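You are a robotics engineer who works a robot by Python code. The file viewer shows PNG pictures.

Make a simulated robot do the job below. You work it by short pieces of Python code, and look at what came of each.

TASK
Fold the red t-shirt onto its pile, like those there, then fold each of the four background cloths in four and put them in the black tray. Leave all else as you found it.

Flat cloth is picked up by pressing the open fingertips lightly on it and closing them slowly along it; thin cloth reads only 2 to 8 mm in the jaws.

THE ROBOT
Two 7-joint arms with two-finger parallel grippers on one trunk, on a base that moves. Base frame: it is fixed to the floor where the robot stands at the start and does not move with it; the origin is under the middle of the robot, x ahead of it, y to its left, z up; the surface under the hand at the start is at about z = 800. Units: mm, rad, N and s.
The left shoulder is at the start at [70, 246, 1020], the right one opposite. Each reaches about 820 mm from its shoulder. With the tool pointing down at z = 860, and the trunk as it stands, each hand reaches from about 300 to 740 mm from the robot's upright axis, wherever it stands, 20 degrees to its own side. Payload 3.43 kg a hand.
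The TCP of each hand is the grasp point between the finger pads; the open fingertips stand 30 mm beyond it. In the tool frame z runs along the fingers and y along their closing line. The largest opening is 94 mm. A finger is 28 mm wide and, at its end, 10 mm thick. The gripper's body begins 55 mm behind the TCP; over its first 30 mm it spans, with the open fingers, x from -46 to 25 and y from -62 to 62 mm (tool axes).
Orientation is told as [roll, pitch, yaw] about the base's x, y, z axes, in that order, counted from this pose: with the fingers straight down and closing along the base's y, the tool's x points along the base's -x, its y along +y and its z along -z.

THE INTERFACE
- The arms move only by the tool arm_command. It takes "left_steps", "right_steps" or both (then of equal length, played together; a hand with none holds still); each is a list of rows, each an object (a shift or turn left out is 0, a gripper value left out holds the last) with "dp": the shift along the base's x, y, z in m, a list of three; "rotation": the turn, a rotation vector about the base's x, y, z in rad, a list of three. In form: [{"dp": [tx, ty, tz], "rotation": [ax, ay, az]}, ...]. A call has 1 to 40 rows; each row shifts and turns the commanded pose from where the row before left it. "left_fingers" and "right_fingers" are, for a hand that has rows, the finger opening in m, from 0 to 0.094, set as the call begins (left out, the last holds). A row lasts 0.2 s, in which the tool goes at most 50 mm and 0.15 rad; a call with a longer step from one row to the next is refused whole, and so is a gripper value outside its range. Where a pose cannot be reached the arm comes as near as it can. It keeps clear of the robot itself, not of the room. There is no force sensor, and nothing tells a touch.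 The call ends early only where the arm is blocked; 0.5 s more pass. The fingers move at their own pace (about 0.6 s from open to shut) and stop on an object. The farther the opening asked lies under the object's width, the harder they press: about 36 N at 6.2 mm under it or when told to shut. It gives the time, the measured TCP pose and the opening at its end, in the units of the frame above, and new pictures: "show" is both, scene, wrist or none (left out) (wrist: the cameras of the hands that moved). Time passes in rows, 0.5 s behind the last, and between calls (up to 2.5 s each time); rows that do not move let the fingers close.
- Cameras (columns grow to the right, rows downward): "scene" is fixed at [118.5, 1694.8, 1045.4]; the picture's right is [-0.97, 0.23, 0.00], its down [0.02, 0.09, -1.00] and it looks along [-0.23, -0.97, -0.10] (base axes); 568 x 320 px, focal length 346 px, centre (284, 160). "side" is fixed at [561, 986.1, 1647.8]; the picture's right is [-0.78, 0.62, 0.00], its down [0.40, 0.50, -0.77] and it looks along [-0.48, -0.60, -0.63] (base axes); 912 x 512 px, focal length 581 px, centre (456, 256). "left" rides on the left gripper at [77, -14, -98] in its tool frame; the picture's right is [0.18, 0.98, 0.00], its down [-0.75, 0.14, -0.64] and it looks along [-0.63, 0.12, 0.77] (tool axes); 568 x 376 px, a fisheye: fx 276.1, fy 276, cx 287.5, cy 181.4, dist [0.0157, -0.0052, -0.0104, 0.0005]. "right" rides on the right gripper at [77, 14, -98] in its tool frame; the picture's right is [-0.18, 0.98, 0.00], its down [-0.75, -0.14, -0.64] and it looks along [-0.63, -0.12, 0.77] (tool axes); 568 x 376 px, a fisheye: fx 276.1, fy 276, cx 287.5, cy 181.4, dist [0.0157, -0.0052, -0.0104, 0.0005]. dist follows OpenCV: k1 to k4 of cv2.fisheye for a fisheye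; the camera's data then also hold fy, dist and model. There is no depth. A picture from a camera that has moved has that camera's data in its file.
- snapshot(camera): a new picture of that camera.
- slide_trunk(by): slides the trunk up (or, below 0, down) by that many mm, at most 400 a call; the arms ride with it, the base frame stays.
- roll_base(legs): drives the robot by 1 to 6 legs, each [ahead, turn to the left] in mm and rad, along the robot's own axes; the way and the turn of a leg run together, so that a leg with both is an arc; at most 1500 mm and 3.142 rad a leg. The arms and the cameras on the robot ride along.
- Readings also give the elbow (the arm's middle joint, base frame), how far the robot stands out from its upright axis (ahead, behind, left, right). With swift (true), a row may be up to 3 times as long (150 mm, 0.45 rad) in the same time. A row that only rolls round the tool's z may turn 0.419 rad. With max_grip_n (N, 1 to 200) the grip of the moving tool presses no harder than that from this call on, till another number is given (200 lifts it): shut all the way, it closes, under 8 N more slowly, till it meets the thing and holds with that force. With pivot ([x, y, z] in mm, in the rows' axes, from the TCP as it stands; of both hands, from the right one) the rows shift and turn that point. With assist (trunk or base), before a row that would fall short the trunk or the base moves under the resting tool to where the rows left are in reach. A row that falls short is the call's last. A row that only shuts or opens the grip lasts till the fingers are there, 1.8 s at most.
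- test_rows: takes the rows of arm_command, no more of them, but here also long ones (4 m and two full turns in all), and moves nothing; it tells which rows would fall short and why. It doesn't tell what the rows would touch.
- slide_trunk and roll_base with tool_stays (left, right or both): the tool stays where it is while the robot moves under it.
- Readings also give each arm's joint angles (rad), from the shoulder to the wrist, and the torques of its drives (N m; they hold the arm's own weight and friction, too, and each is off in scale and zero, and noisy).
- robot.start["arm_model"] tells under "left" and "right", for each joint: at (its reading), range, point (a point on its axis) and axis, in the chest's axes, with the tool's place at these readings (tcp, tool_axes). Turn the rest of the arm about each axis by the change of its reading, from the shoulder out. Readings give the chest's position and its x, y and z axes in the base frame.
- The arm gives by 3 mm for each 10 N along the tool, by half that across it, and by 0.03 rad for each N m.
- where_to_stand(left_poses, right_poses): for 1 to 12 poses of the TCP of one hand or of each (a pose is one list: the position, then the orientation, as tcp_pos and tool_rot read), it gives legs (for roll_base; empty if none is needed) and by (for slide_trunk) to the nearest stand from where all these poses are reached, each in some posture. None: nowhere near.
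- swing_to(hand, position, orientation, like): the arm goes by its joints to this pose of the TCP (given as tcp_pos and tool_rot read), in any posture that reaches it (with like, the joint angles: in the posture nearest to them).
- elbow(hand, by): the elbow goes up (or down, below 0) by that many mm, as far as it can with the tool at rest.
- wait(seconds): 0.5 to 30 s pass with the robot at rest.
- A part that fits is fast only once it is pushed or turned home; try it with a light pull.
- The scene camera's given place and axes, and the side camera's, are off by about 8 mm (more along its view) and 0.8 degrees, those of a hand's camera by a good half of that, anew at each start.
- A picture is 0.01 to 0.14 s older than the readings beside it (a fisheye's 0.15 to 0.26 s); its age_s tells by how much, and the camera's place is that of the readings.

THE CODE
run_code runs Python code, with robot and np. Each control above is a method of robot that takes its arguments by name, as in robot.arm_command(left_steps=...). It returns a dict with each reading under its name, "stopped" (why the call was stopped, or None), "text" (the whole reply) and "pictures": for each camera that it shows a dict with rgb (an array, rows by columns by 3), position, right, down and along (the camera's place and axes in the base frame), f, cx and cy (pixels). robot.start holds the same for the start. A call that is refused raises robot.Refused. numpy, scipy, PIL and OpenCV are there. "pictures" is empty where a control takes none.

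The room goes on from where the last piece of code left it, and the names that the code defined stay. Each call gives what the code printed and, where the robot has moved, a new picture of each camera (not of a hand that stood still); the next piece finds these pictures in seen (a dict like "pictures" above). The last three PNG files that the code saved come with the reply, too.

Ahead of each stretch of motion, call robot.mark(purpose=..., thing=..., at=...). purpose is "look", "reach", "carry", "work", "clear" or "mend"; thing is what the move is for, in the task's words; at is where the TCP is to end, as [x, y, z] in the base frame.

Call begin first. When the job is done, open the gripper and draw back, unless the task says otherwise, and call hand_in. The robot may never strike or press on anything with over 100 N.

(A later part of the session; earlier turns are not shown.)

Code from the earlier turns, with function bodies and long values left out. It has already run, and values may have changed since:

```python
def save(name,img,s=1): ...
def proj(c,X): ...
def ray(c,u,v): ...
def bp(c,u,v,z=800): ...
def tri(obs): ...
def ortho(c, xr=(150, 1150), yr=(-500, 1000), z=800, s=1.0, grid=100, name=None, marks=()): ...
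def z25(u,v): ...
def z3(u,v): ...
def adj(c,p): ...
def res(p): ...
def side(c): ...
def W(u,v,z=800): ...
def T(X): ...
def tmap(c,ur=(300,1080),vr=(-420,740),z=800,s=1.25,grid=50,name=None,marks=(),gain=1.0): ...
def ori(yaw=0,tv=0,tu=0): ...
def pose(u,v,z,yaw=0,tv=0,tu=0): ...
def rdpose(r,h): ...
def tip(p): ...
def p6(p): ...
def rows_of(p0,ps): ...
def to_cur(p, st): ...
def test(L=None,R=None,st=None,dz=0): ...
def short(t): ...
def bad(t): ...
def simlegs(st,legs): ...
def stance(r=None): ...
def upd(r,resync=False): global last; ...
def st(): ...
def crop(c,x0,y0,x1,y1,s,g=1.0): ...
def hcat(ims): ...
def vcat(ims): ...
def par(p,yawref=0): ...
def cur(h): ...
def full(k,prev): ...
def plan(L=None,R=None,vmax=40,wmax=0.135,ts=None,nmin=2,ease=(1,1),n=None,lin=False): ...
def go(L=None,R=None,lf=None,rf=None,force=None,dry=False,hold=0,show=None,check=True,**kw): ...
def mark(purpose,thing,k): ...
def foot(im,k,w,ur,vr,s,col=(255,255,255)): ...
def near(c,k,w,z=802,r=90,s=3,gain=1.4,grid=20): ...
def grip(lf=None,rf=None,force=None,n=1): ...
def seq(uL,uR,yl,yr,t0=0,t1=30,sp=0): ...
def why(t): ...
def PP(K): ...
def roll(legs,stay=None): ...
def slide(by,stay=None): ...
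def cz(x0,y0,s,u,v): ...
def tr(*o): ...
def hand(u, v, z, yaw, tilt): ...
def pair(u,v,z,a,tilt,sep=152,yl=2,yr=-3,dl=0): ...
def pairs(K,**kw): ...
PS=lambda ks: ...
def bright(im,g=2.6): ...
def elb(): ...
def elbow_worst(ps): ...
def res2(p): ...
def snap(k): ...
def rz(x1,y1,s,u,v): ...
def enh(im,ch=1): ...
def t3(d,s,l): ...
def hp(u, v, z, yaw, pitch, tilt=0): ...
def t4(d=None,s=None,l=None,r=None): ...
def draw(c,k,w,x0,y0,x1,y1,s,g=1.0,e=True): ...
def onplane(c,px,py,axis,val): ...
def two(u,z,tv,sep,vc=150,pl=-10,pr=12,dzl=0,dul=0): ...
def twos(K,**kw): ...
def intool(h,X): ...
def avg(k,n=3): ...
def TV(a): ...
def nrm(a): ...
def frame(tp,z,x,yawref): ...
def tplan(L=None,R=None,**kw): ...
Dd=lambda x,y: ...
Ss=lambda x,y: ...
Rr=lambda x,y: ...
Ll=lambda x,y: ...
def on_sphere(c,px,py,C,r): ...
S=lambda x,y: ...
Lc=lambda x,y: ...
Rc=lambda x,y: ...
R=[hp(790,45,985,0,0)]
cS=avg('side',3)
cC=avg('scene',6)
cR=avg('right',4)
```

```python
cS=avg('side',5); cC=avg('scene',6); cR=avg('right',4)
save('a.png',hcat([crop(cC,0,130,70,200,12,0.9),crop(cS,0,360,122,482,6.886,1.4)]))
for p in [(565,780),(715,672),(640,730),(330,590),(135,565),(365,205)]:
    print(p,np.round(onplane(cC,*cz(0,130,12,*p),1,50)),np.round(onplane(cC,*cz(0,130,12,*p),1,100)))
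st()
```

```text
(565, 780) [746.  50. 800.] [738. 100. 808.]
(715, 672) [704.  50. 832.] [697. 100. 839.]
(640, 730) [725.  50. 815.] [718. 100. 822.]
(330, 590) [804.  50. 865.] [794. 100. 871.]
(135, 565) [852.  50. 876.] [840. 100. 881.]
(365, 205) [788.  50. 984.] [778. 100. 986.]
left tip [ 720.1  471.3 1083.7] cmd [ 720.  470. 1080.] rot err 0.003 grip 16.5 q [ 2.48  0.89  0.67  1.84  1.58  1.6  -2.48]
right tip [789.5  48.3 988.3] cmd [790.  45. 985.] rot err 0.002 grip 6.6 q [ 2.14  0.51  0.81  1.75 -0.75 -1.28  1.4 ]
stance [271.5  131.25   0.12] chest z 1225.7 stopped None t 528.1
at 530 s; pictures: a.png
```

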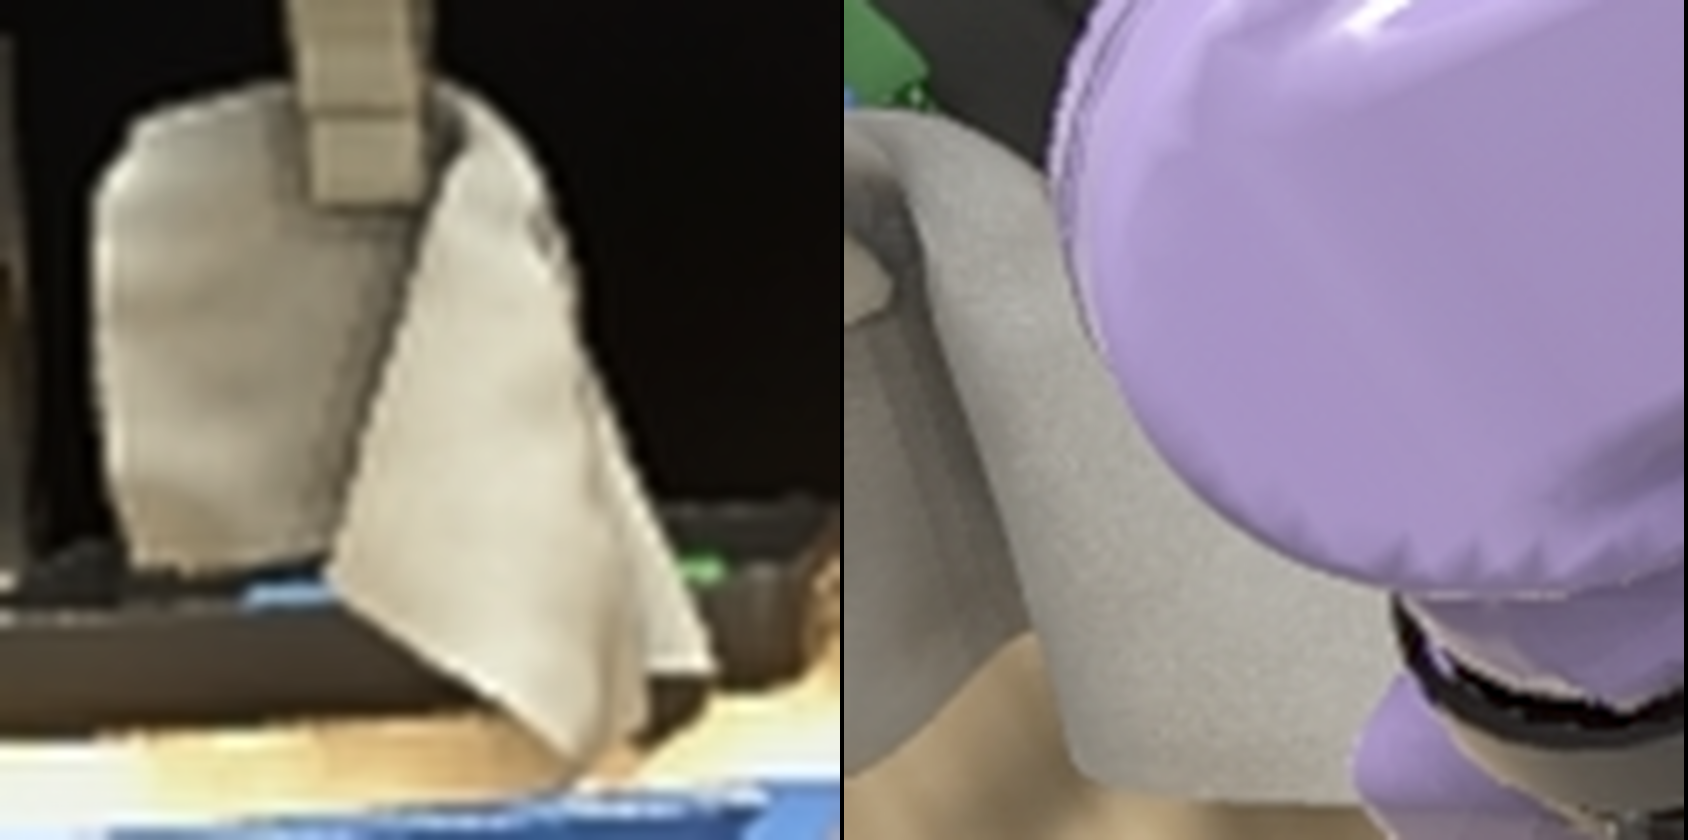

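```python
R=[hp(755,85,1085,35,0),hp(690,140,1170,92,0)]
L=[hp(705,430,1080,70,-35),hp(680,345,1085,95,-74)]
print(tplan(L,R))
```

```text
('every row is in reach', -245)
at 530 s; pictures: scene, side
```

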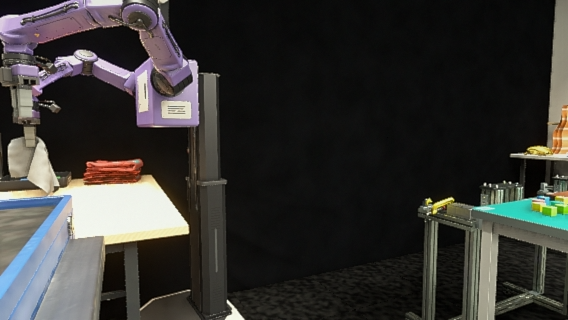

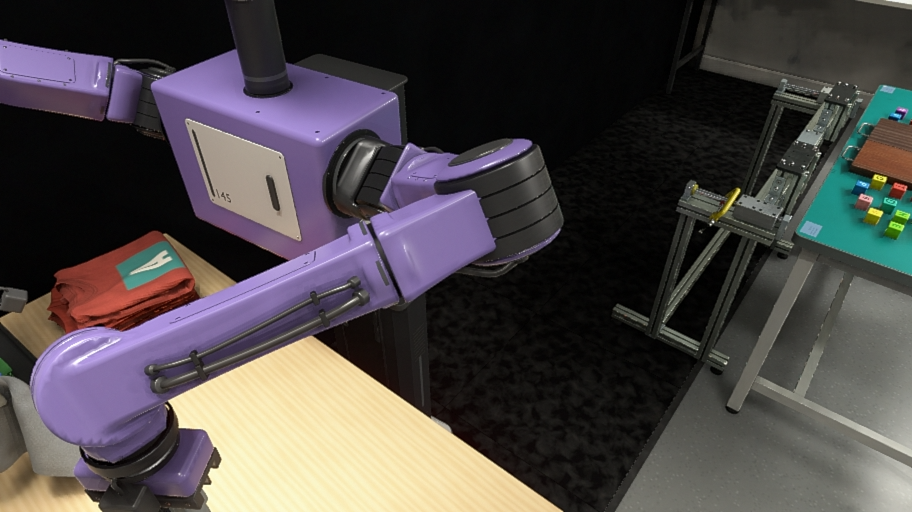

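```python
mark('mend','grey cloth (take it by two corners again)',L[-1])
go(L,R,lf=26,hold=5)
st()
for i in range(4): cC=avg('scene')
cS=avg('side'); cC=avg('scene'); cL=avg('left'); cR=avg('right')
save('a.png',hcat([crop(cC,0,70,120,200,6,1.0),crop(cS,0,240,210,500,3,1.3)]))
save('b.png',hcat([crop(cL,180,0,400,200,3.5,2.0),crop(cR,170,0,400,200,3.5,1.6)]))
```

```text
left tip [ 678.6  344.3 1089.2] cmd [ 680.  345. 1085.] rot err 0.005 grip 26.2 q [ 2.    1.36  0.87  1.96  2.66  1.14 -2.05]
right tip [ 689.   142.1 1170.7] cmd [ 690.  140. 1170.] rot err 0.005 grip 6.6 q [ 2.23  0.47  1.34  1.8  -0.4  -1.85  0.36]
stance [271.5  131.25   0.12] chest z 1229.3 stopped None t 534.6
at 537 s; pictures: scene, right, left, side, a.png, b.png
```

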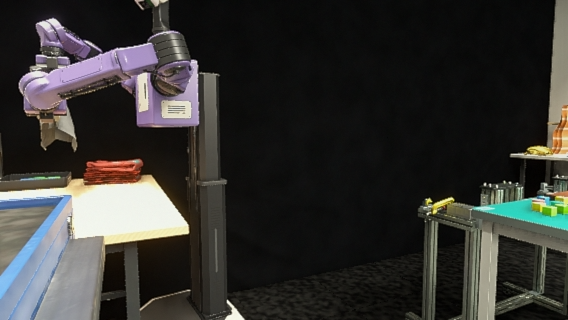

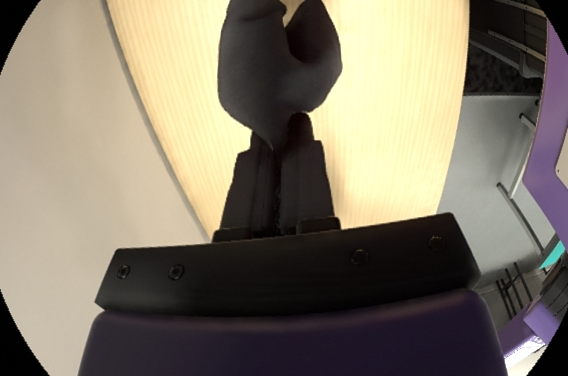

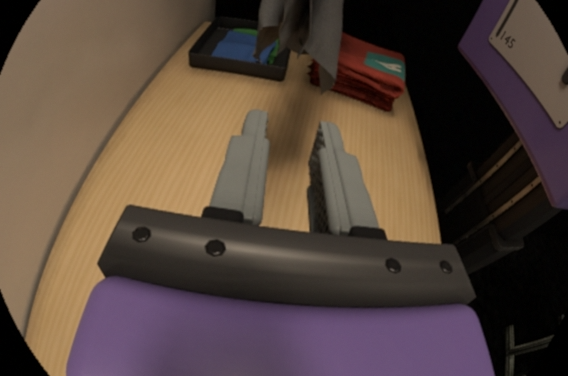

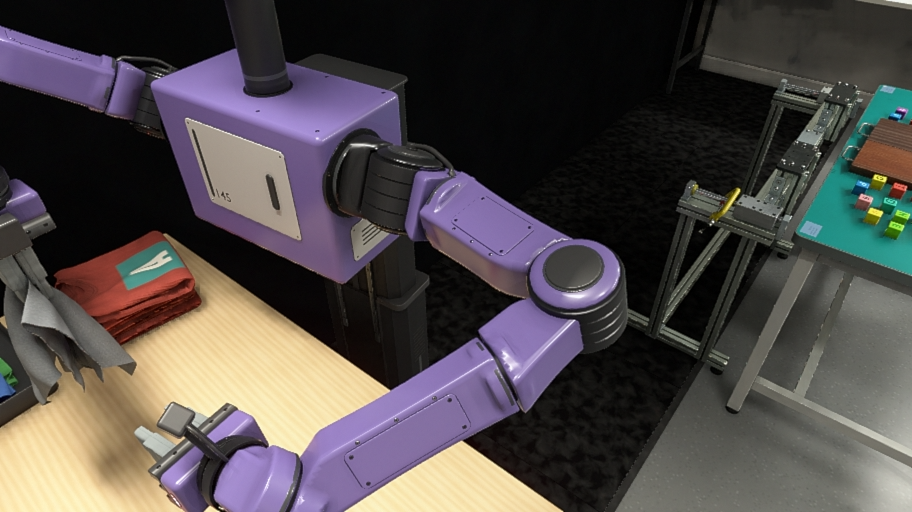

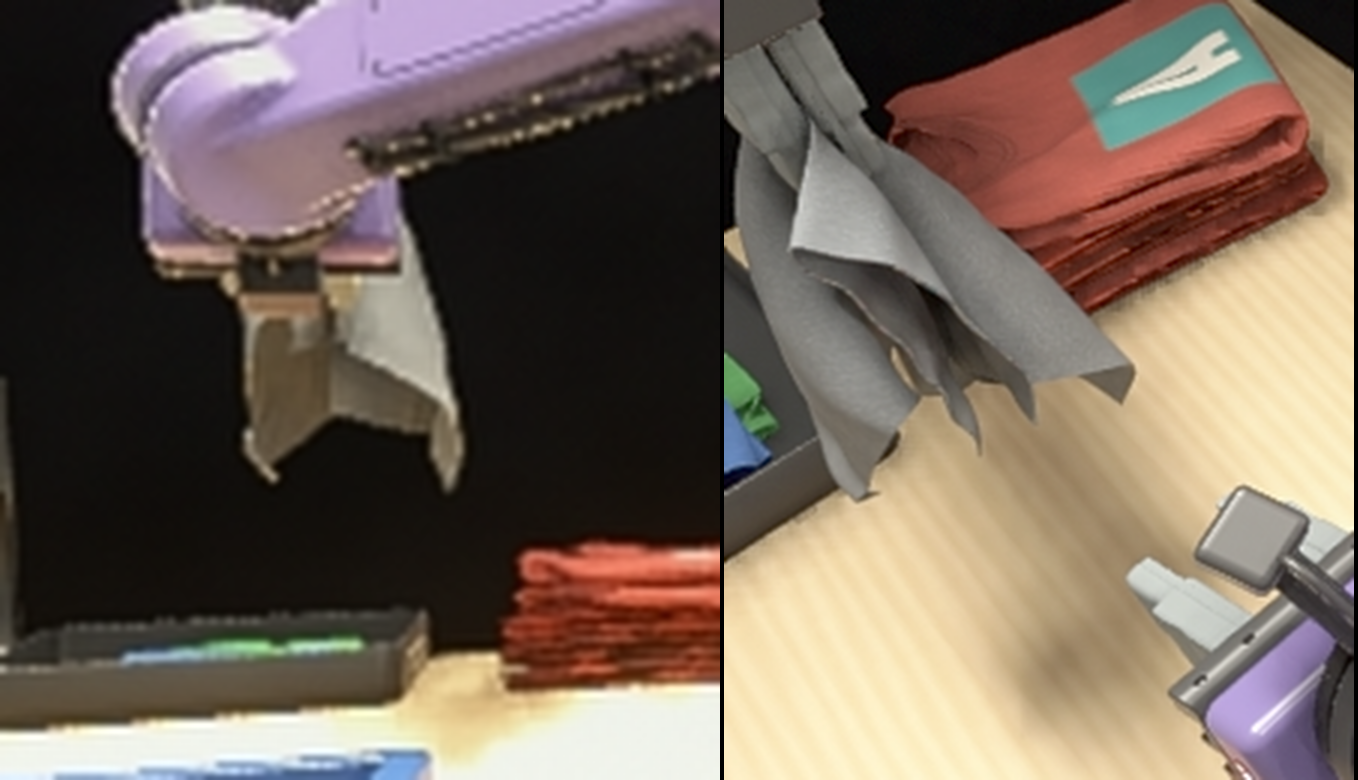

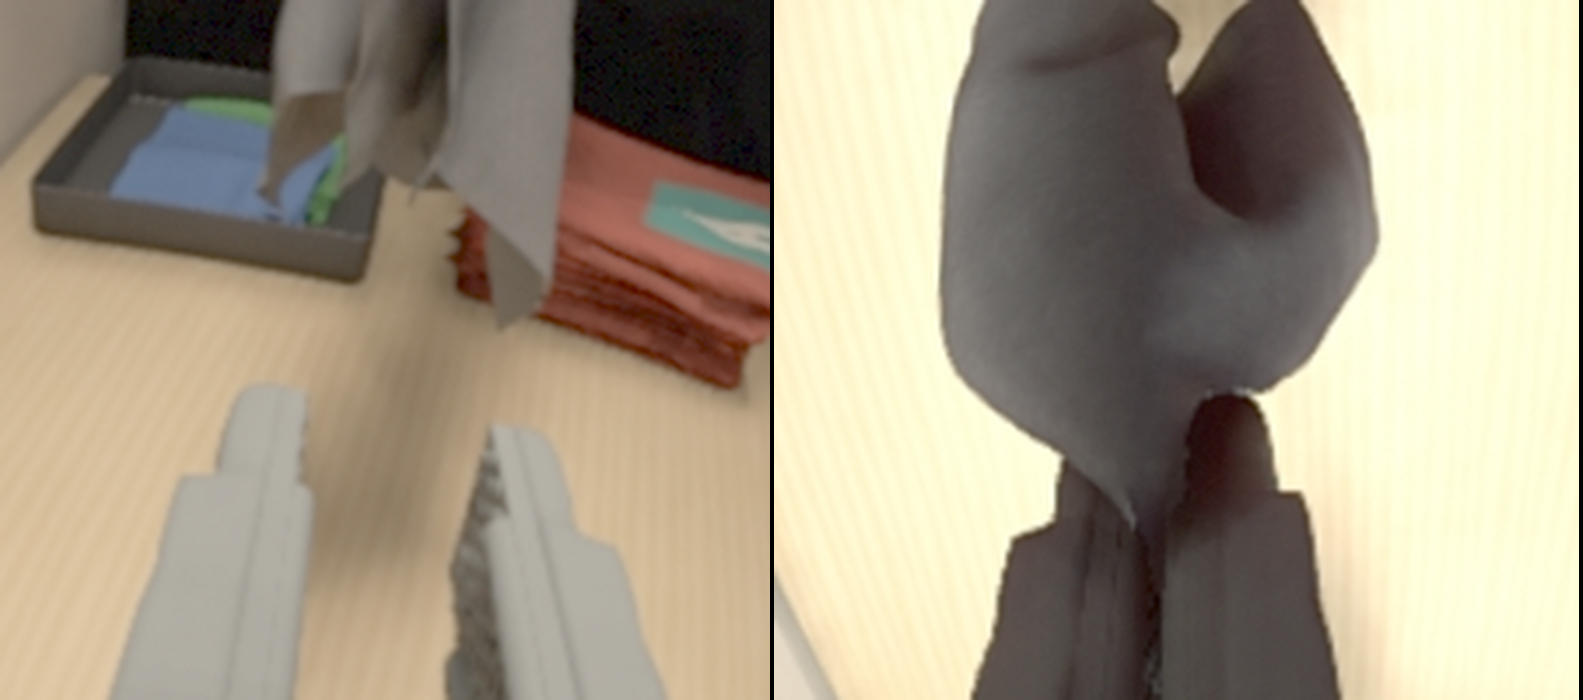

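```python
S=lambda x,y:(cS,cz(0,240,3,x-724,y)); Lc=lambda x,y:(cL,cz(180,0,3.5,x,y)); Cc=lambda x,y:(cC,cz(0,70,6,x,y))
print('C1',tr(S(980,455),Lc(345,187)))
print('C2',tr(S(1033,423),Lc(412,203)))
print('C3',tr(S(872,495),Lc(277,205),Cc(275,482)))
print('C4',tr(S(1122,403),Lc(502,328),Cc(448,492)))
print('C4 kink',tr(S(1135,368),Lc(550,280),Cc(462,445)))
save('a.png',crop(cS,0,270,150,420,7,1.6))
save('b.png',crop(cL,240,0,360,110,9,2.4))
```

```text
C1 (array([ 704.1,  209.4, 1062.7]), array([0.3, 0.3]))
C2 (array([ 684.2,  213.8, 1065.4]), array([1.4, 1.4]))
C3 (array([737.2,  90.2, 974.1]), array([3.8, 6.1, 3.4]))
C4 (array([638.1, 125.7, 966.2]), array([2.3, 1.7, 2. ]))
C4 kink (array([628.3, 137.7, 996.8]), array([4.7, 6.2, 2.7]))
at 537 s; pictures: a.png, b.png
```

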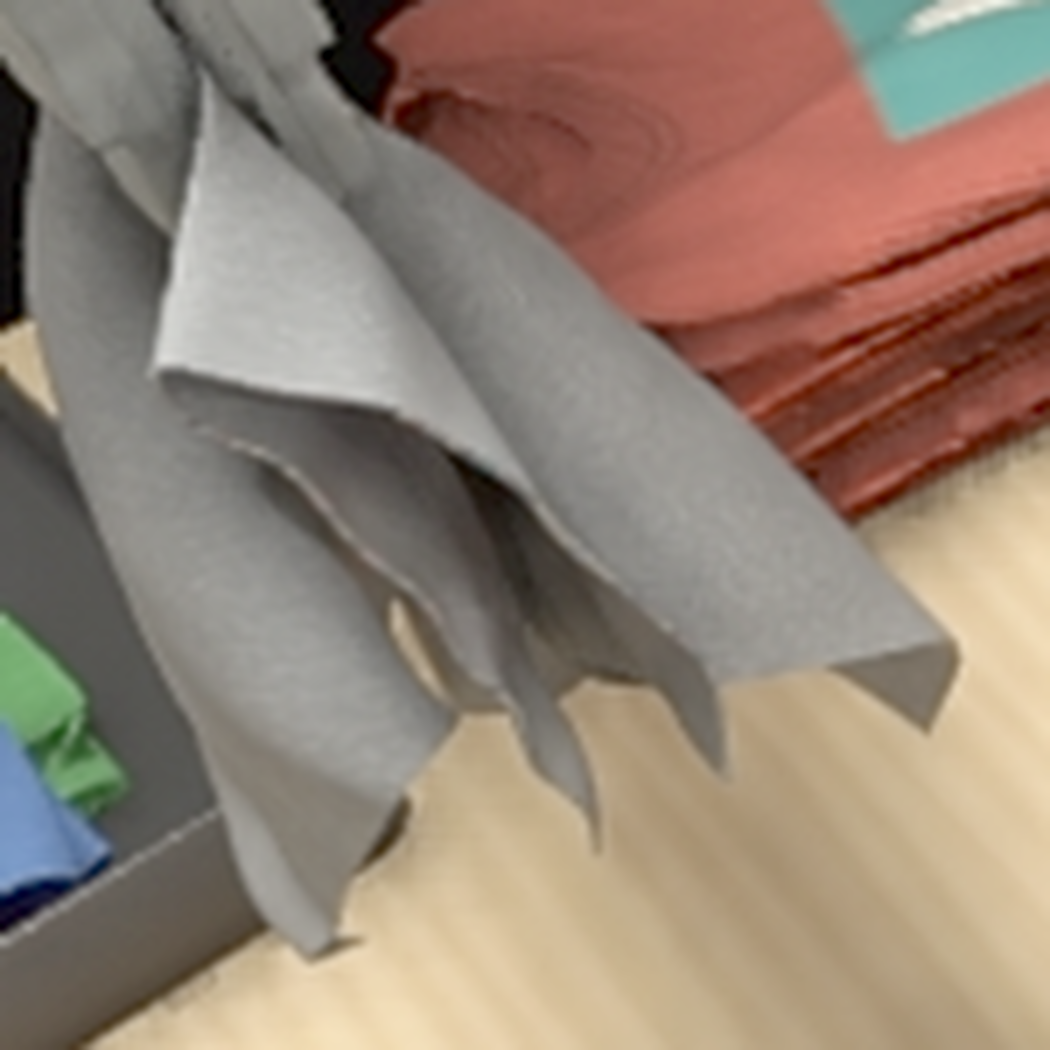

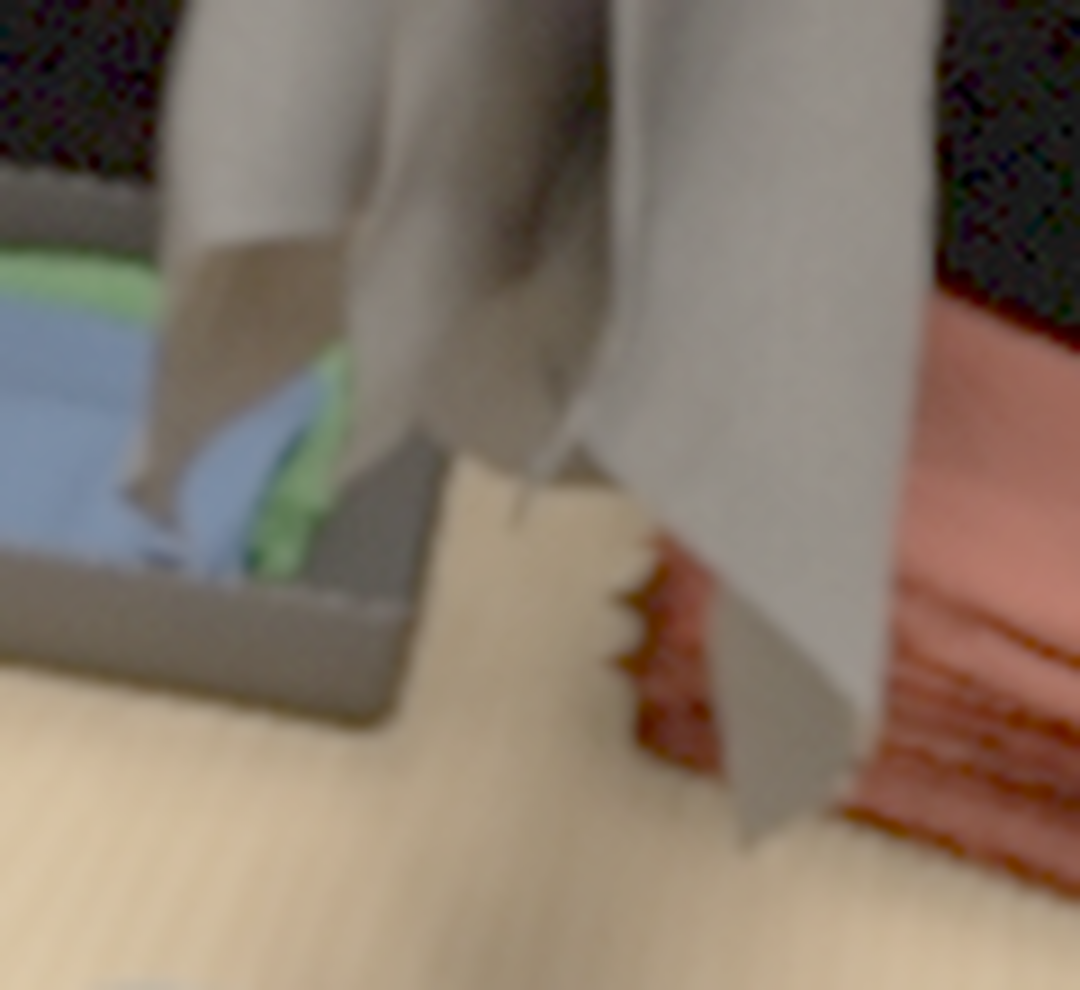

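```python
L=[hp(676,228,1076,92,-82)]
print(tplan(L+[hp(677,191,1070,92,-82)],None))
mark('mend','corner of the grey cloth',hp(677,191,1070,92,-82))
go(L,None,hold=1)
st()
cS=avg('side'); cL=avg('left'); cC=avg('scene')
save('a.png',hcat([crop(cL,220,20,380,200,5,2.4),crop(cS,30,310,180,460,6,1.5)]))
```

```text
('every row is in reach', None)
left tip [ 675.9  227.6 1078.2] cmd [ 676.  228. 1076.] rot err 0.003 grip 26.2 q [ 1.52  1.14  1.27  2.03  2.86  0.86 -2.08]
right tip [ 688.9  141.9 1170.8] cmd [ 690.  140. 1170.] rot err 0.005 grip 6.6 q [ 2.23  0.47  1.34  1.8  -0.4  -1.85  0.36]
stance [271.5  131.25   0.12] chest z 1228.8 stopped None t 539.6
at 540 s; pictures: scene, left, side, a.png
```

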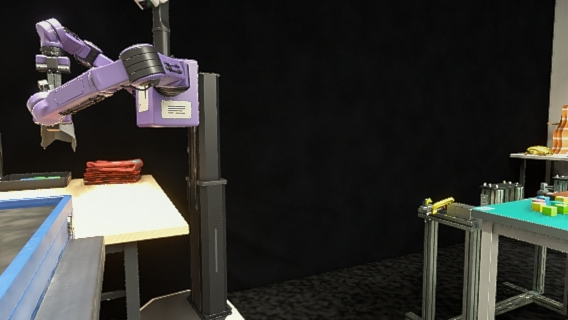

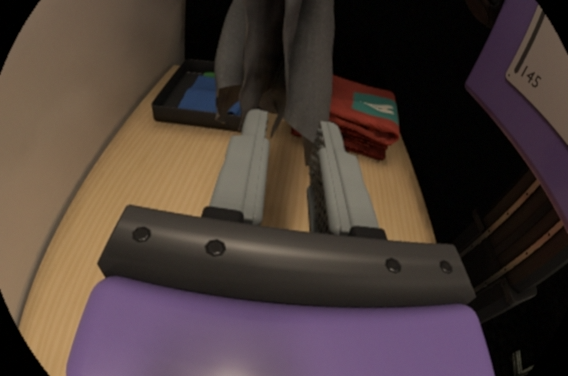

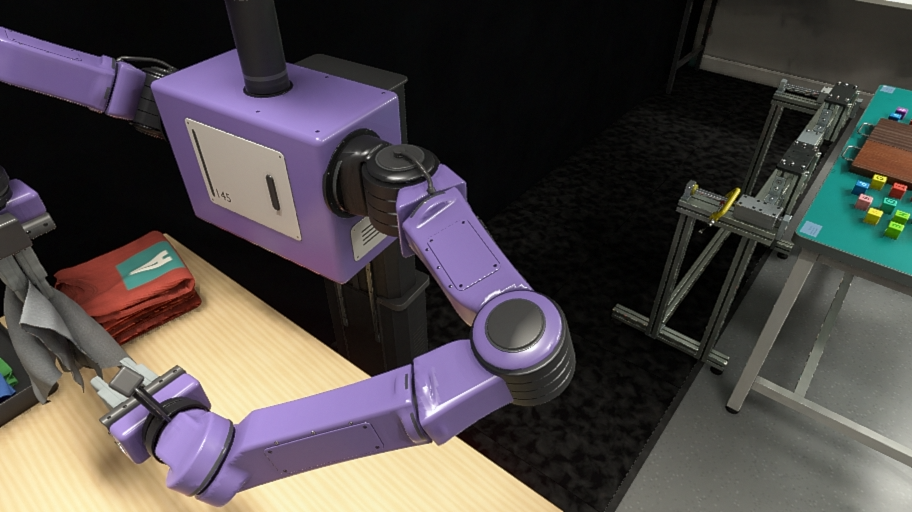

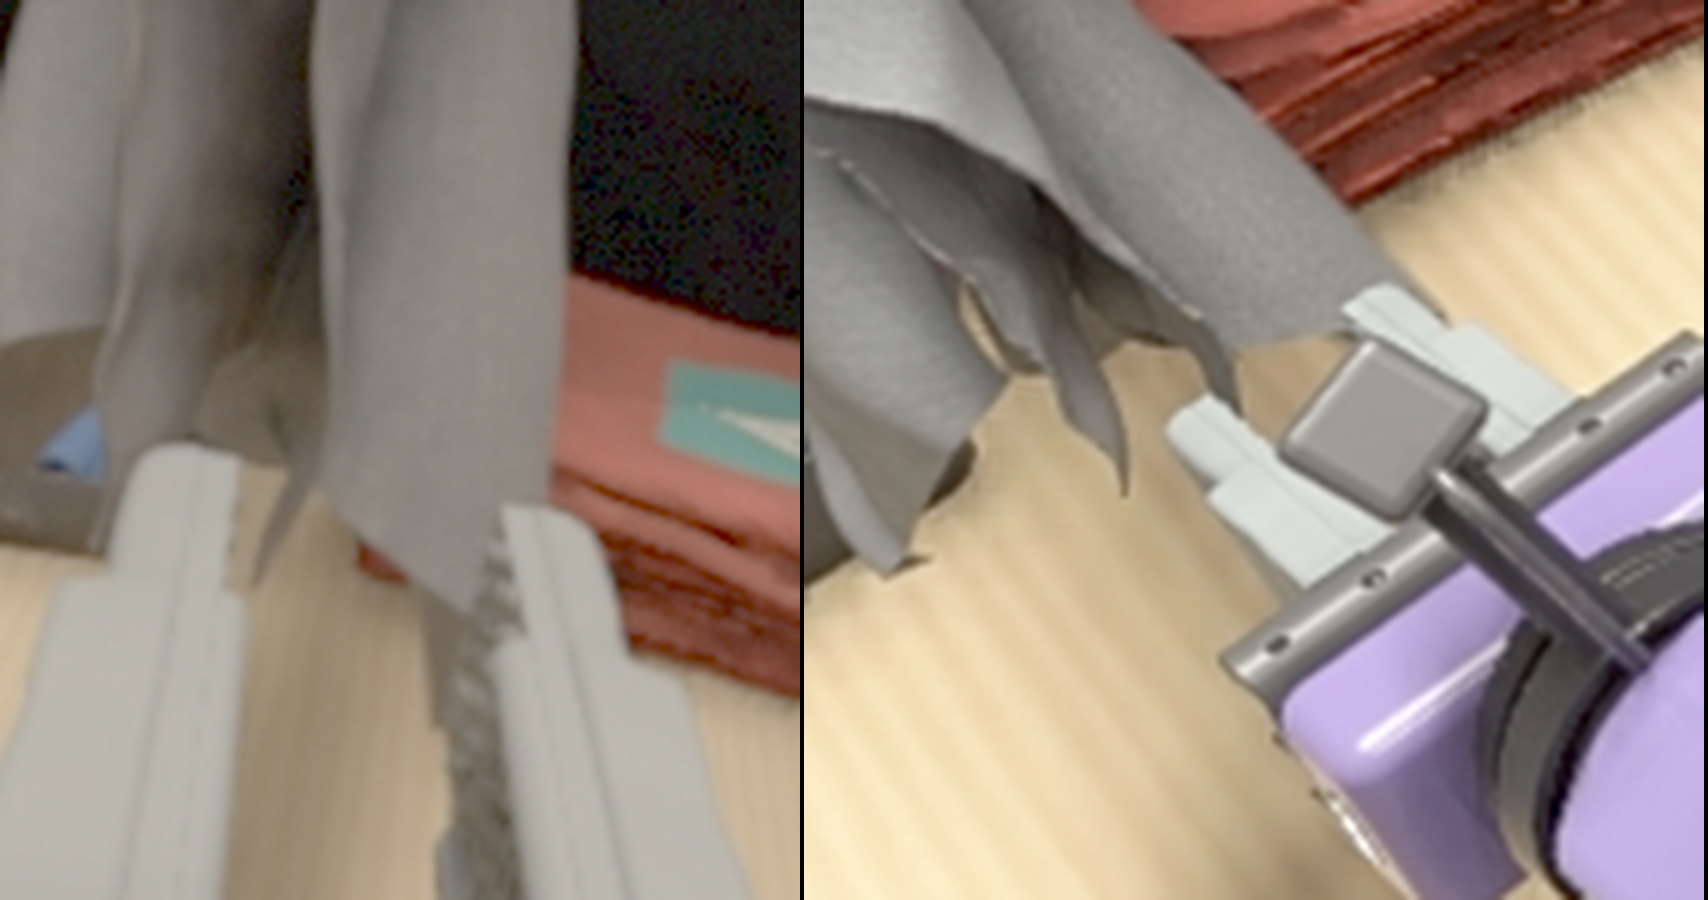

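```python
C2=tr((cS,cz(30,310,6,1243-804,418)),(cL,cz(220,20,5,253,590))); print(C2,intool('left',C2[0]))
C1=tr((cS,cz(30,310,6,1125-804,497)),(cL,cz(220,20,5,93,555))); print(C1,intool('left',C1[0]))
K2=tr((cS,cz(30,310,6,1197-804,315)),(cL,cz(220,20,5,327,380))); print(K2,intool('left',K2[0]))
```

```text
(array([ 685. ,  232.8, 1084.4]), array([0.9, 0.9])) [ 5.5 -9.3 24.3]
(array([ 705.9,  209.7, 1064.7]), array([1., 1.])) [-10.6 -29.4  50.6]
(array([ 680.9,  218.1, 1101.3]), array([1., 1.])) [24.3 -4.6 36.3]
at 540 s; pictures: none, as the robot has not moved
```

```python
for v in (205,213,220):
    X=onplane(cL,*cz(220,20,5,253,590),1,v); print(np.round(X,1),intool('left',np.array(X)))
L=[hp(678,221,1076,92,-82),hp(679,191,1072,92,-82)]
go(L,None,vmax=14,hold=1)
st()
cS=avg('side'); cL=avg('left'); cC=avg('scene')
save('a.png',hcat([crop(cL,220,40,380,220,5,2.4),crop(cS,30,310,180,460,6,1.5)]))
```

```text
[ 685.2  205.  1060.9] [-13.8  -8.6  55.1]
[ 685.3  213.  1067.4] [-8.5 -8.9 46.3]
[ 685.3  220.  1073.1] [-3.9 -9.1 38.6]
left tip [ 680.3  189.  1075.5] cmd [ 679.  191. 1072.] rot err 0.003 grip 26.2 q [ 1.41  1.05  1.39  2.03  2.83  0.74 -1.99]
right tip [ 689.1  141.9 1170.8] cmd [ 690.  140. 1170.] rot err 0.005 grip 6.6 q [ 2.23  0.46  1.34  1.8  -0.4  -1.85  0.36]
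stance [271.5  131.25   0.12] chest z 1227.7 stopped None t 541.2
at 542 s; pictures: scene, left, side, a.png
```

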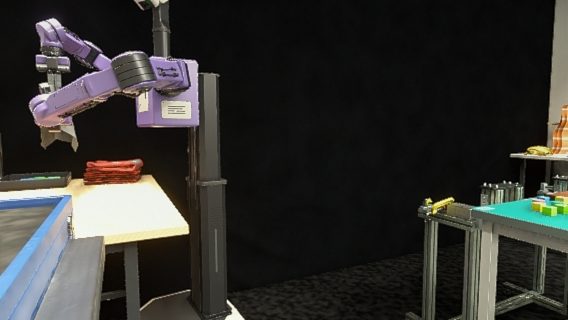

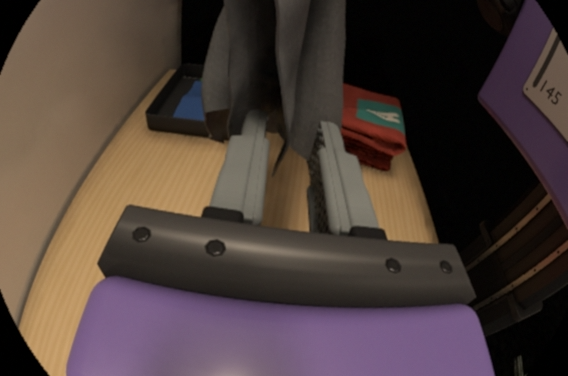

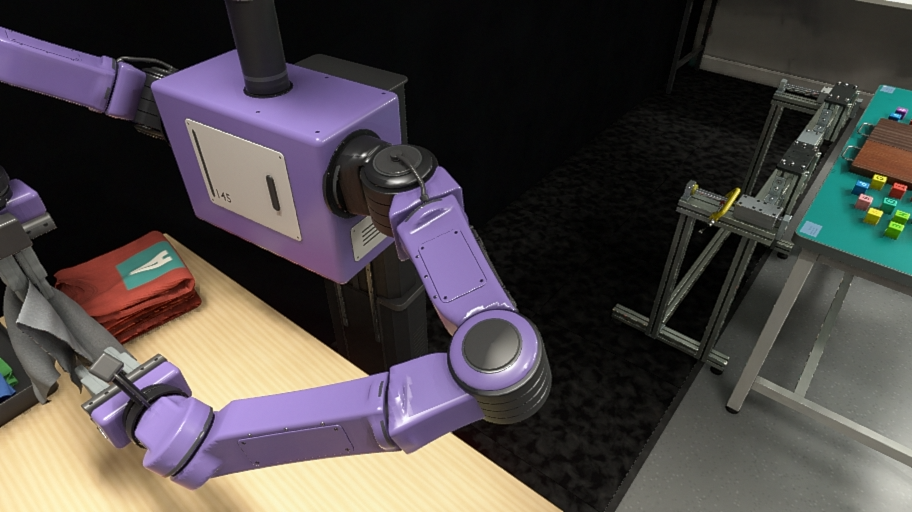

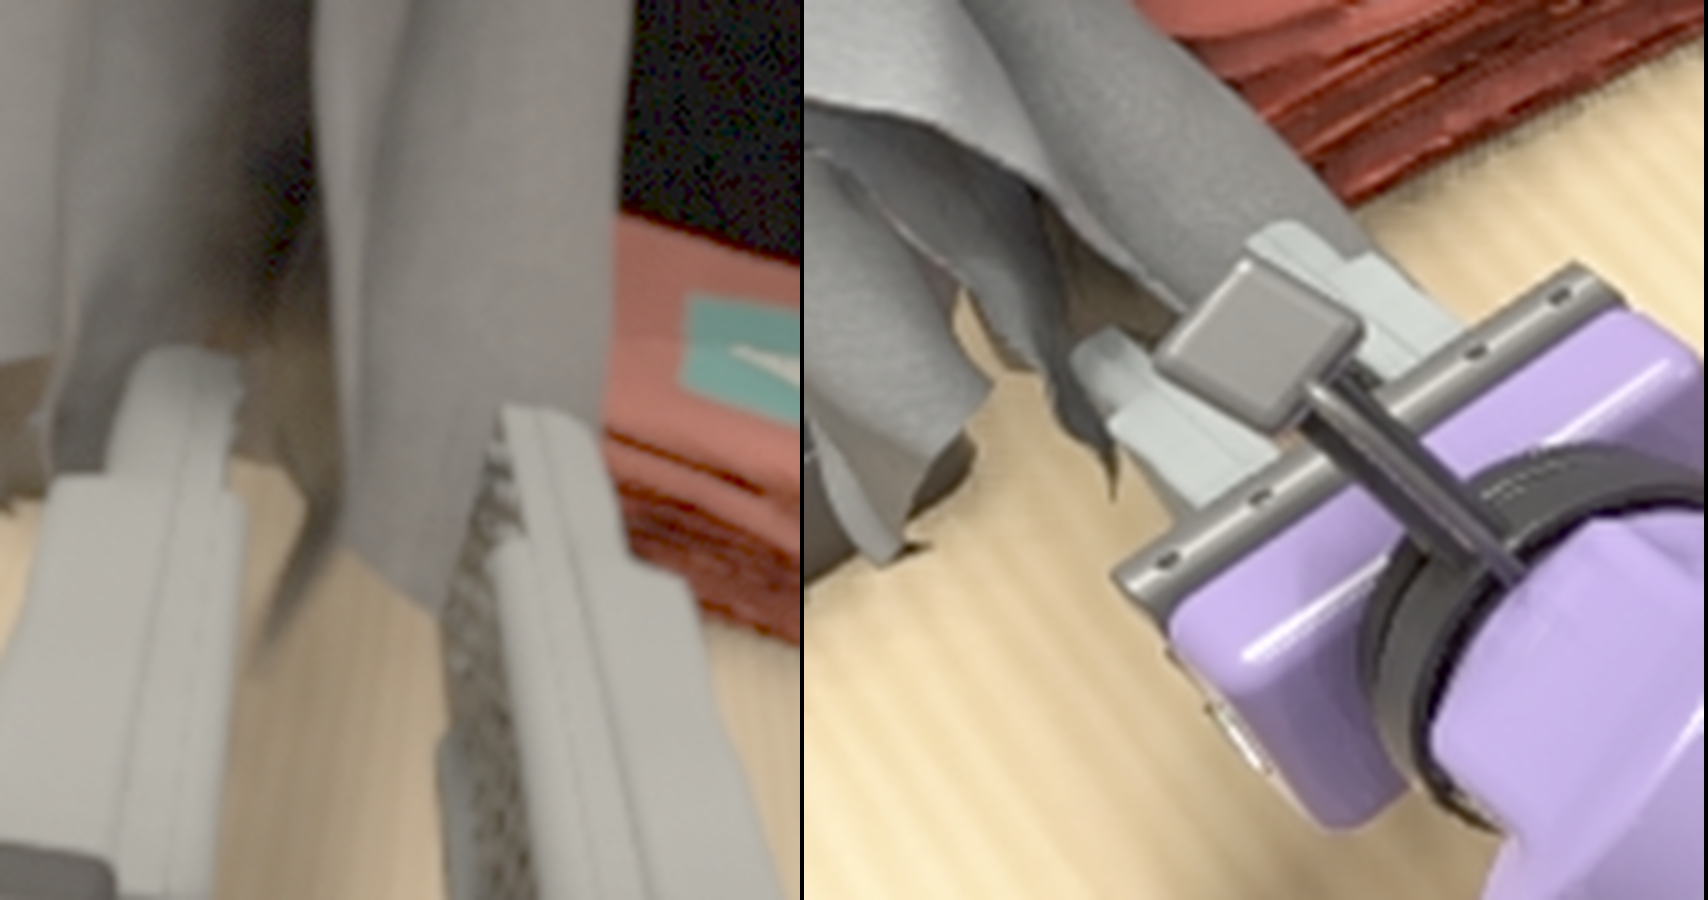

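```python
for v in (205,213,220):
    X=onplane(cL,*cz(220,40,5,255,665),1,v); print(np.round(X,1),intool('left',np.array(X)))
grip(0,None,40,n=2)
st()
cL=avg('left')
save('a.png',crop(cL,220,40,380,220,5,2.4))
```

```text
[ 685.   205.  1062.7] [-14.9  -5.2  16.1]
[ 685.4  213.  1071. ] [-7.8 -5.9  7. ]
[ 685.6  220.  1078.3] [-1.5 -6.3 -0.9]
left tip [ 680.4  189.2 1075.5] cmd [ 679.  191. 1072.] rot err 0.003 grip 1.7 q [ 1.41  1.05  1.39  2.03  2.83  0.74 -1.99]
right tip [ 688.9  142.  1170.8] cmd [ 690.  140. 1170.] rot err 0.005 grip 6.6 q [ 2.23  0.46  1.34  1.8  -0.4  -1.85  0.36]
stance [271.5  131.25   0.12] chest z 1227.8 stopped None t 544.2
at 545 s; pictures: scene, left, side, a.png
```

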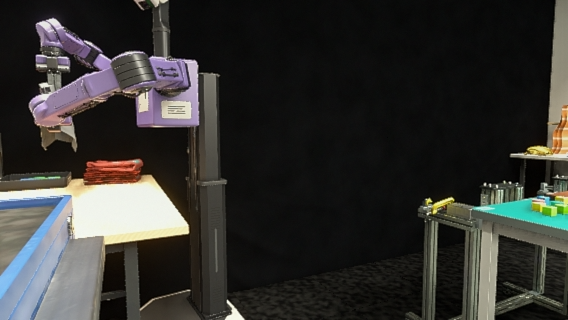

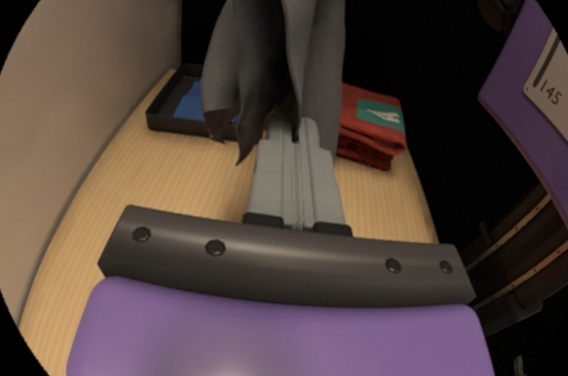

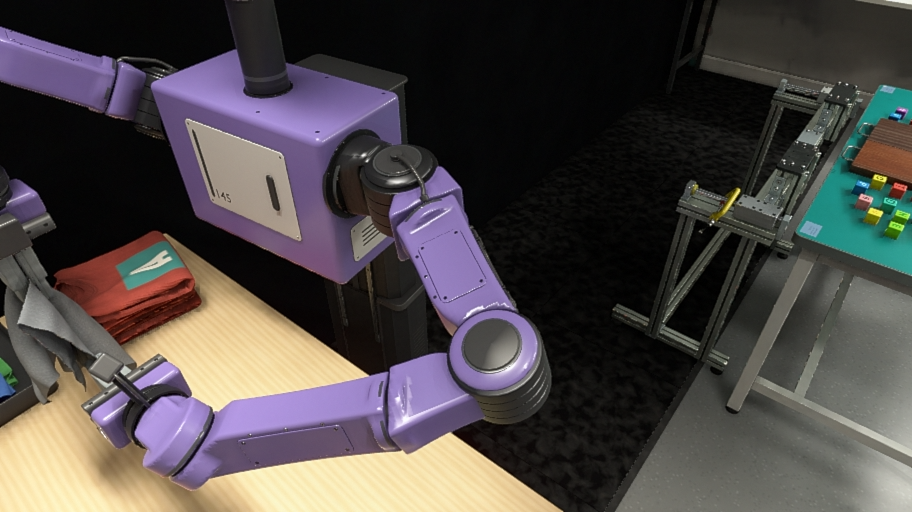

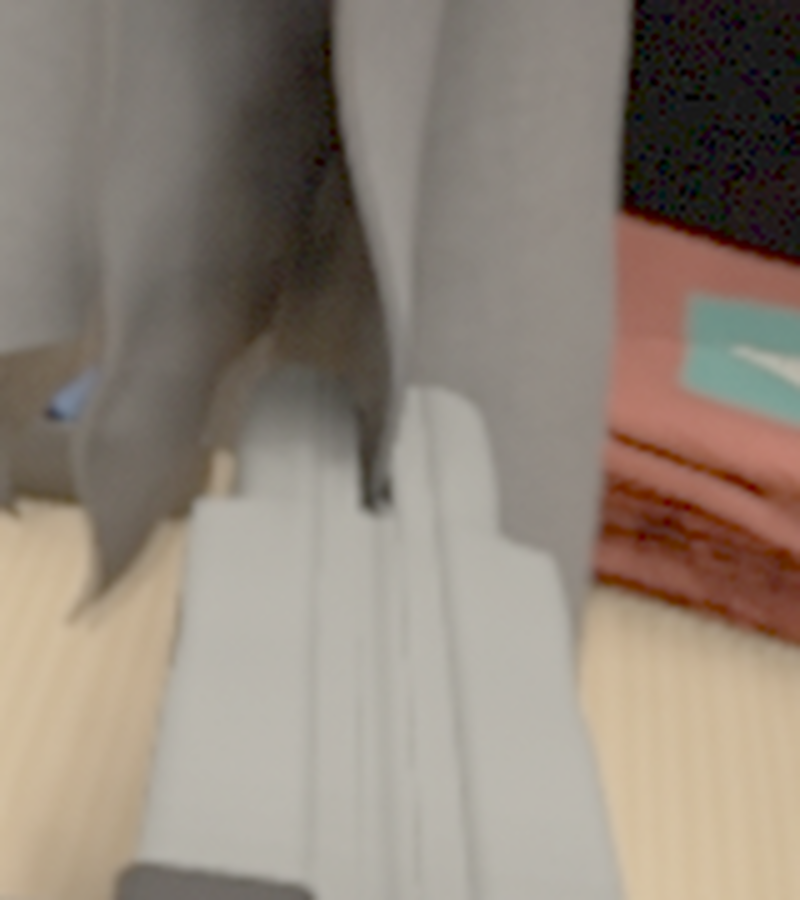

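```python
L1=[hp(682,222,1095,92,-66),hp(684,240,1135,91,-48)]
L2=[hp(682,285,1205,90,-20),hp(678,335,1250,90,10)]
R2=[hp(695,105,1170,88,28),hp(695,115,1085,86,70)]
print(tplan(L1,None))
print(tplan(L1+L2,[hp(690,140,1170,92,0)]*2+R2))
```

```text
('every row is in reach', None)
('every row is in reach', -366)
at 545 s; pictures: scene, side
```

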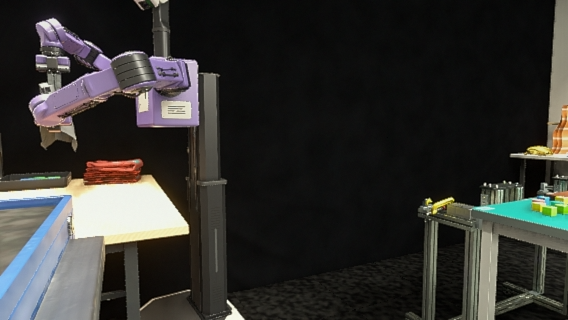

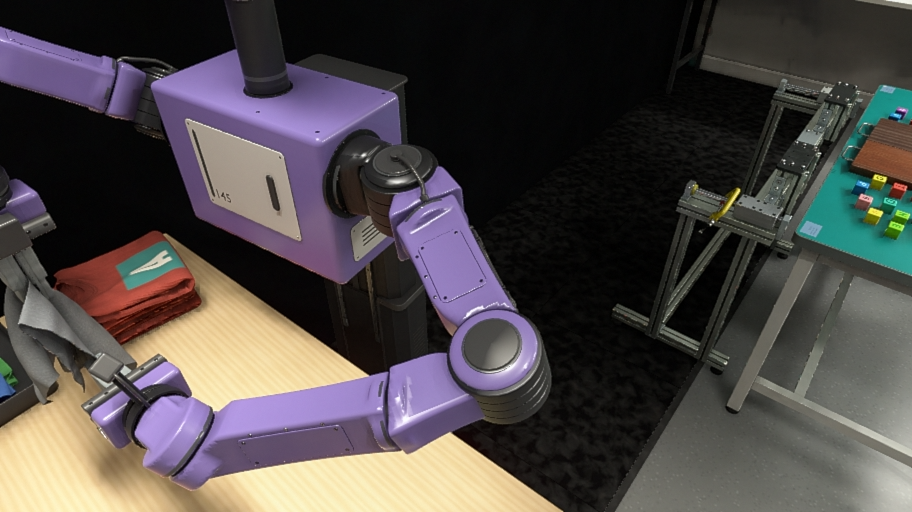

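```python
L2=[hp(682,305,1205,90,-20),hp(678,395,1250,90,10)]
R2=[hp(700,140,1172,88,25),hp(705,178,1085,86,70)]
t=tplan(L1+L2,[hp(690,140,1170,92,0)]*2+R2); print(t)
if t[0].startswith('every') and t[1]>-355:
    mark('mend','grey cloth (hand it over to hang by its corner)',L2[-1])
    go(L1,None)
    go(L2,R2,rf=40,hold=5)
    st()
    for i in range(5): cC=avg('scene')
    cS=avg('side'); cC=avg('scene'); cL=avg('left'); cR=avg('right')
    save('a.png',hcat([crop(cC,0,50,120,200,5,1.0),crop(cS,0,240,260,512,2.758,1.3)]))
    save('b.png',hcat([crop(cL,200,0,400,200,4,2.0),crop(cR,170,0,400,200,4,1.6)]))
```

```text
('every row is in reach', -331)
left tip [ 678.8  393.4 1254.3] cmd [ 678.  395. 1250.] rot err 0.003 grip 1.7 q [ 2.69  0.67  0.92  1.77  1.52  2.12 -1.6 ]
right tip [ 705.5  179.7 1086.9] cmd [ 705.  178. 1085.] rot err 0.003 grip 40.3 q [ 1.35  1.1   1.6   2.2  -0.9  -0.44 -0.7 ]
stance [271.5  131.25   0.12] chest z 1227.7 stopped None t 550.6
at 553 s; pictures: scene, right, left, side, a.png, b.png
```

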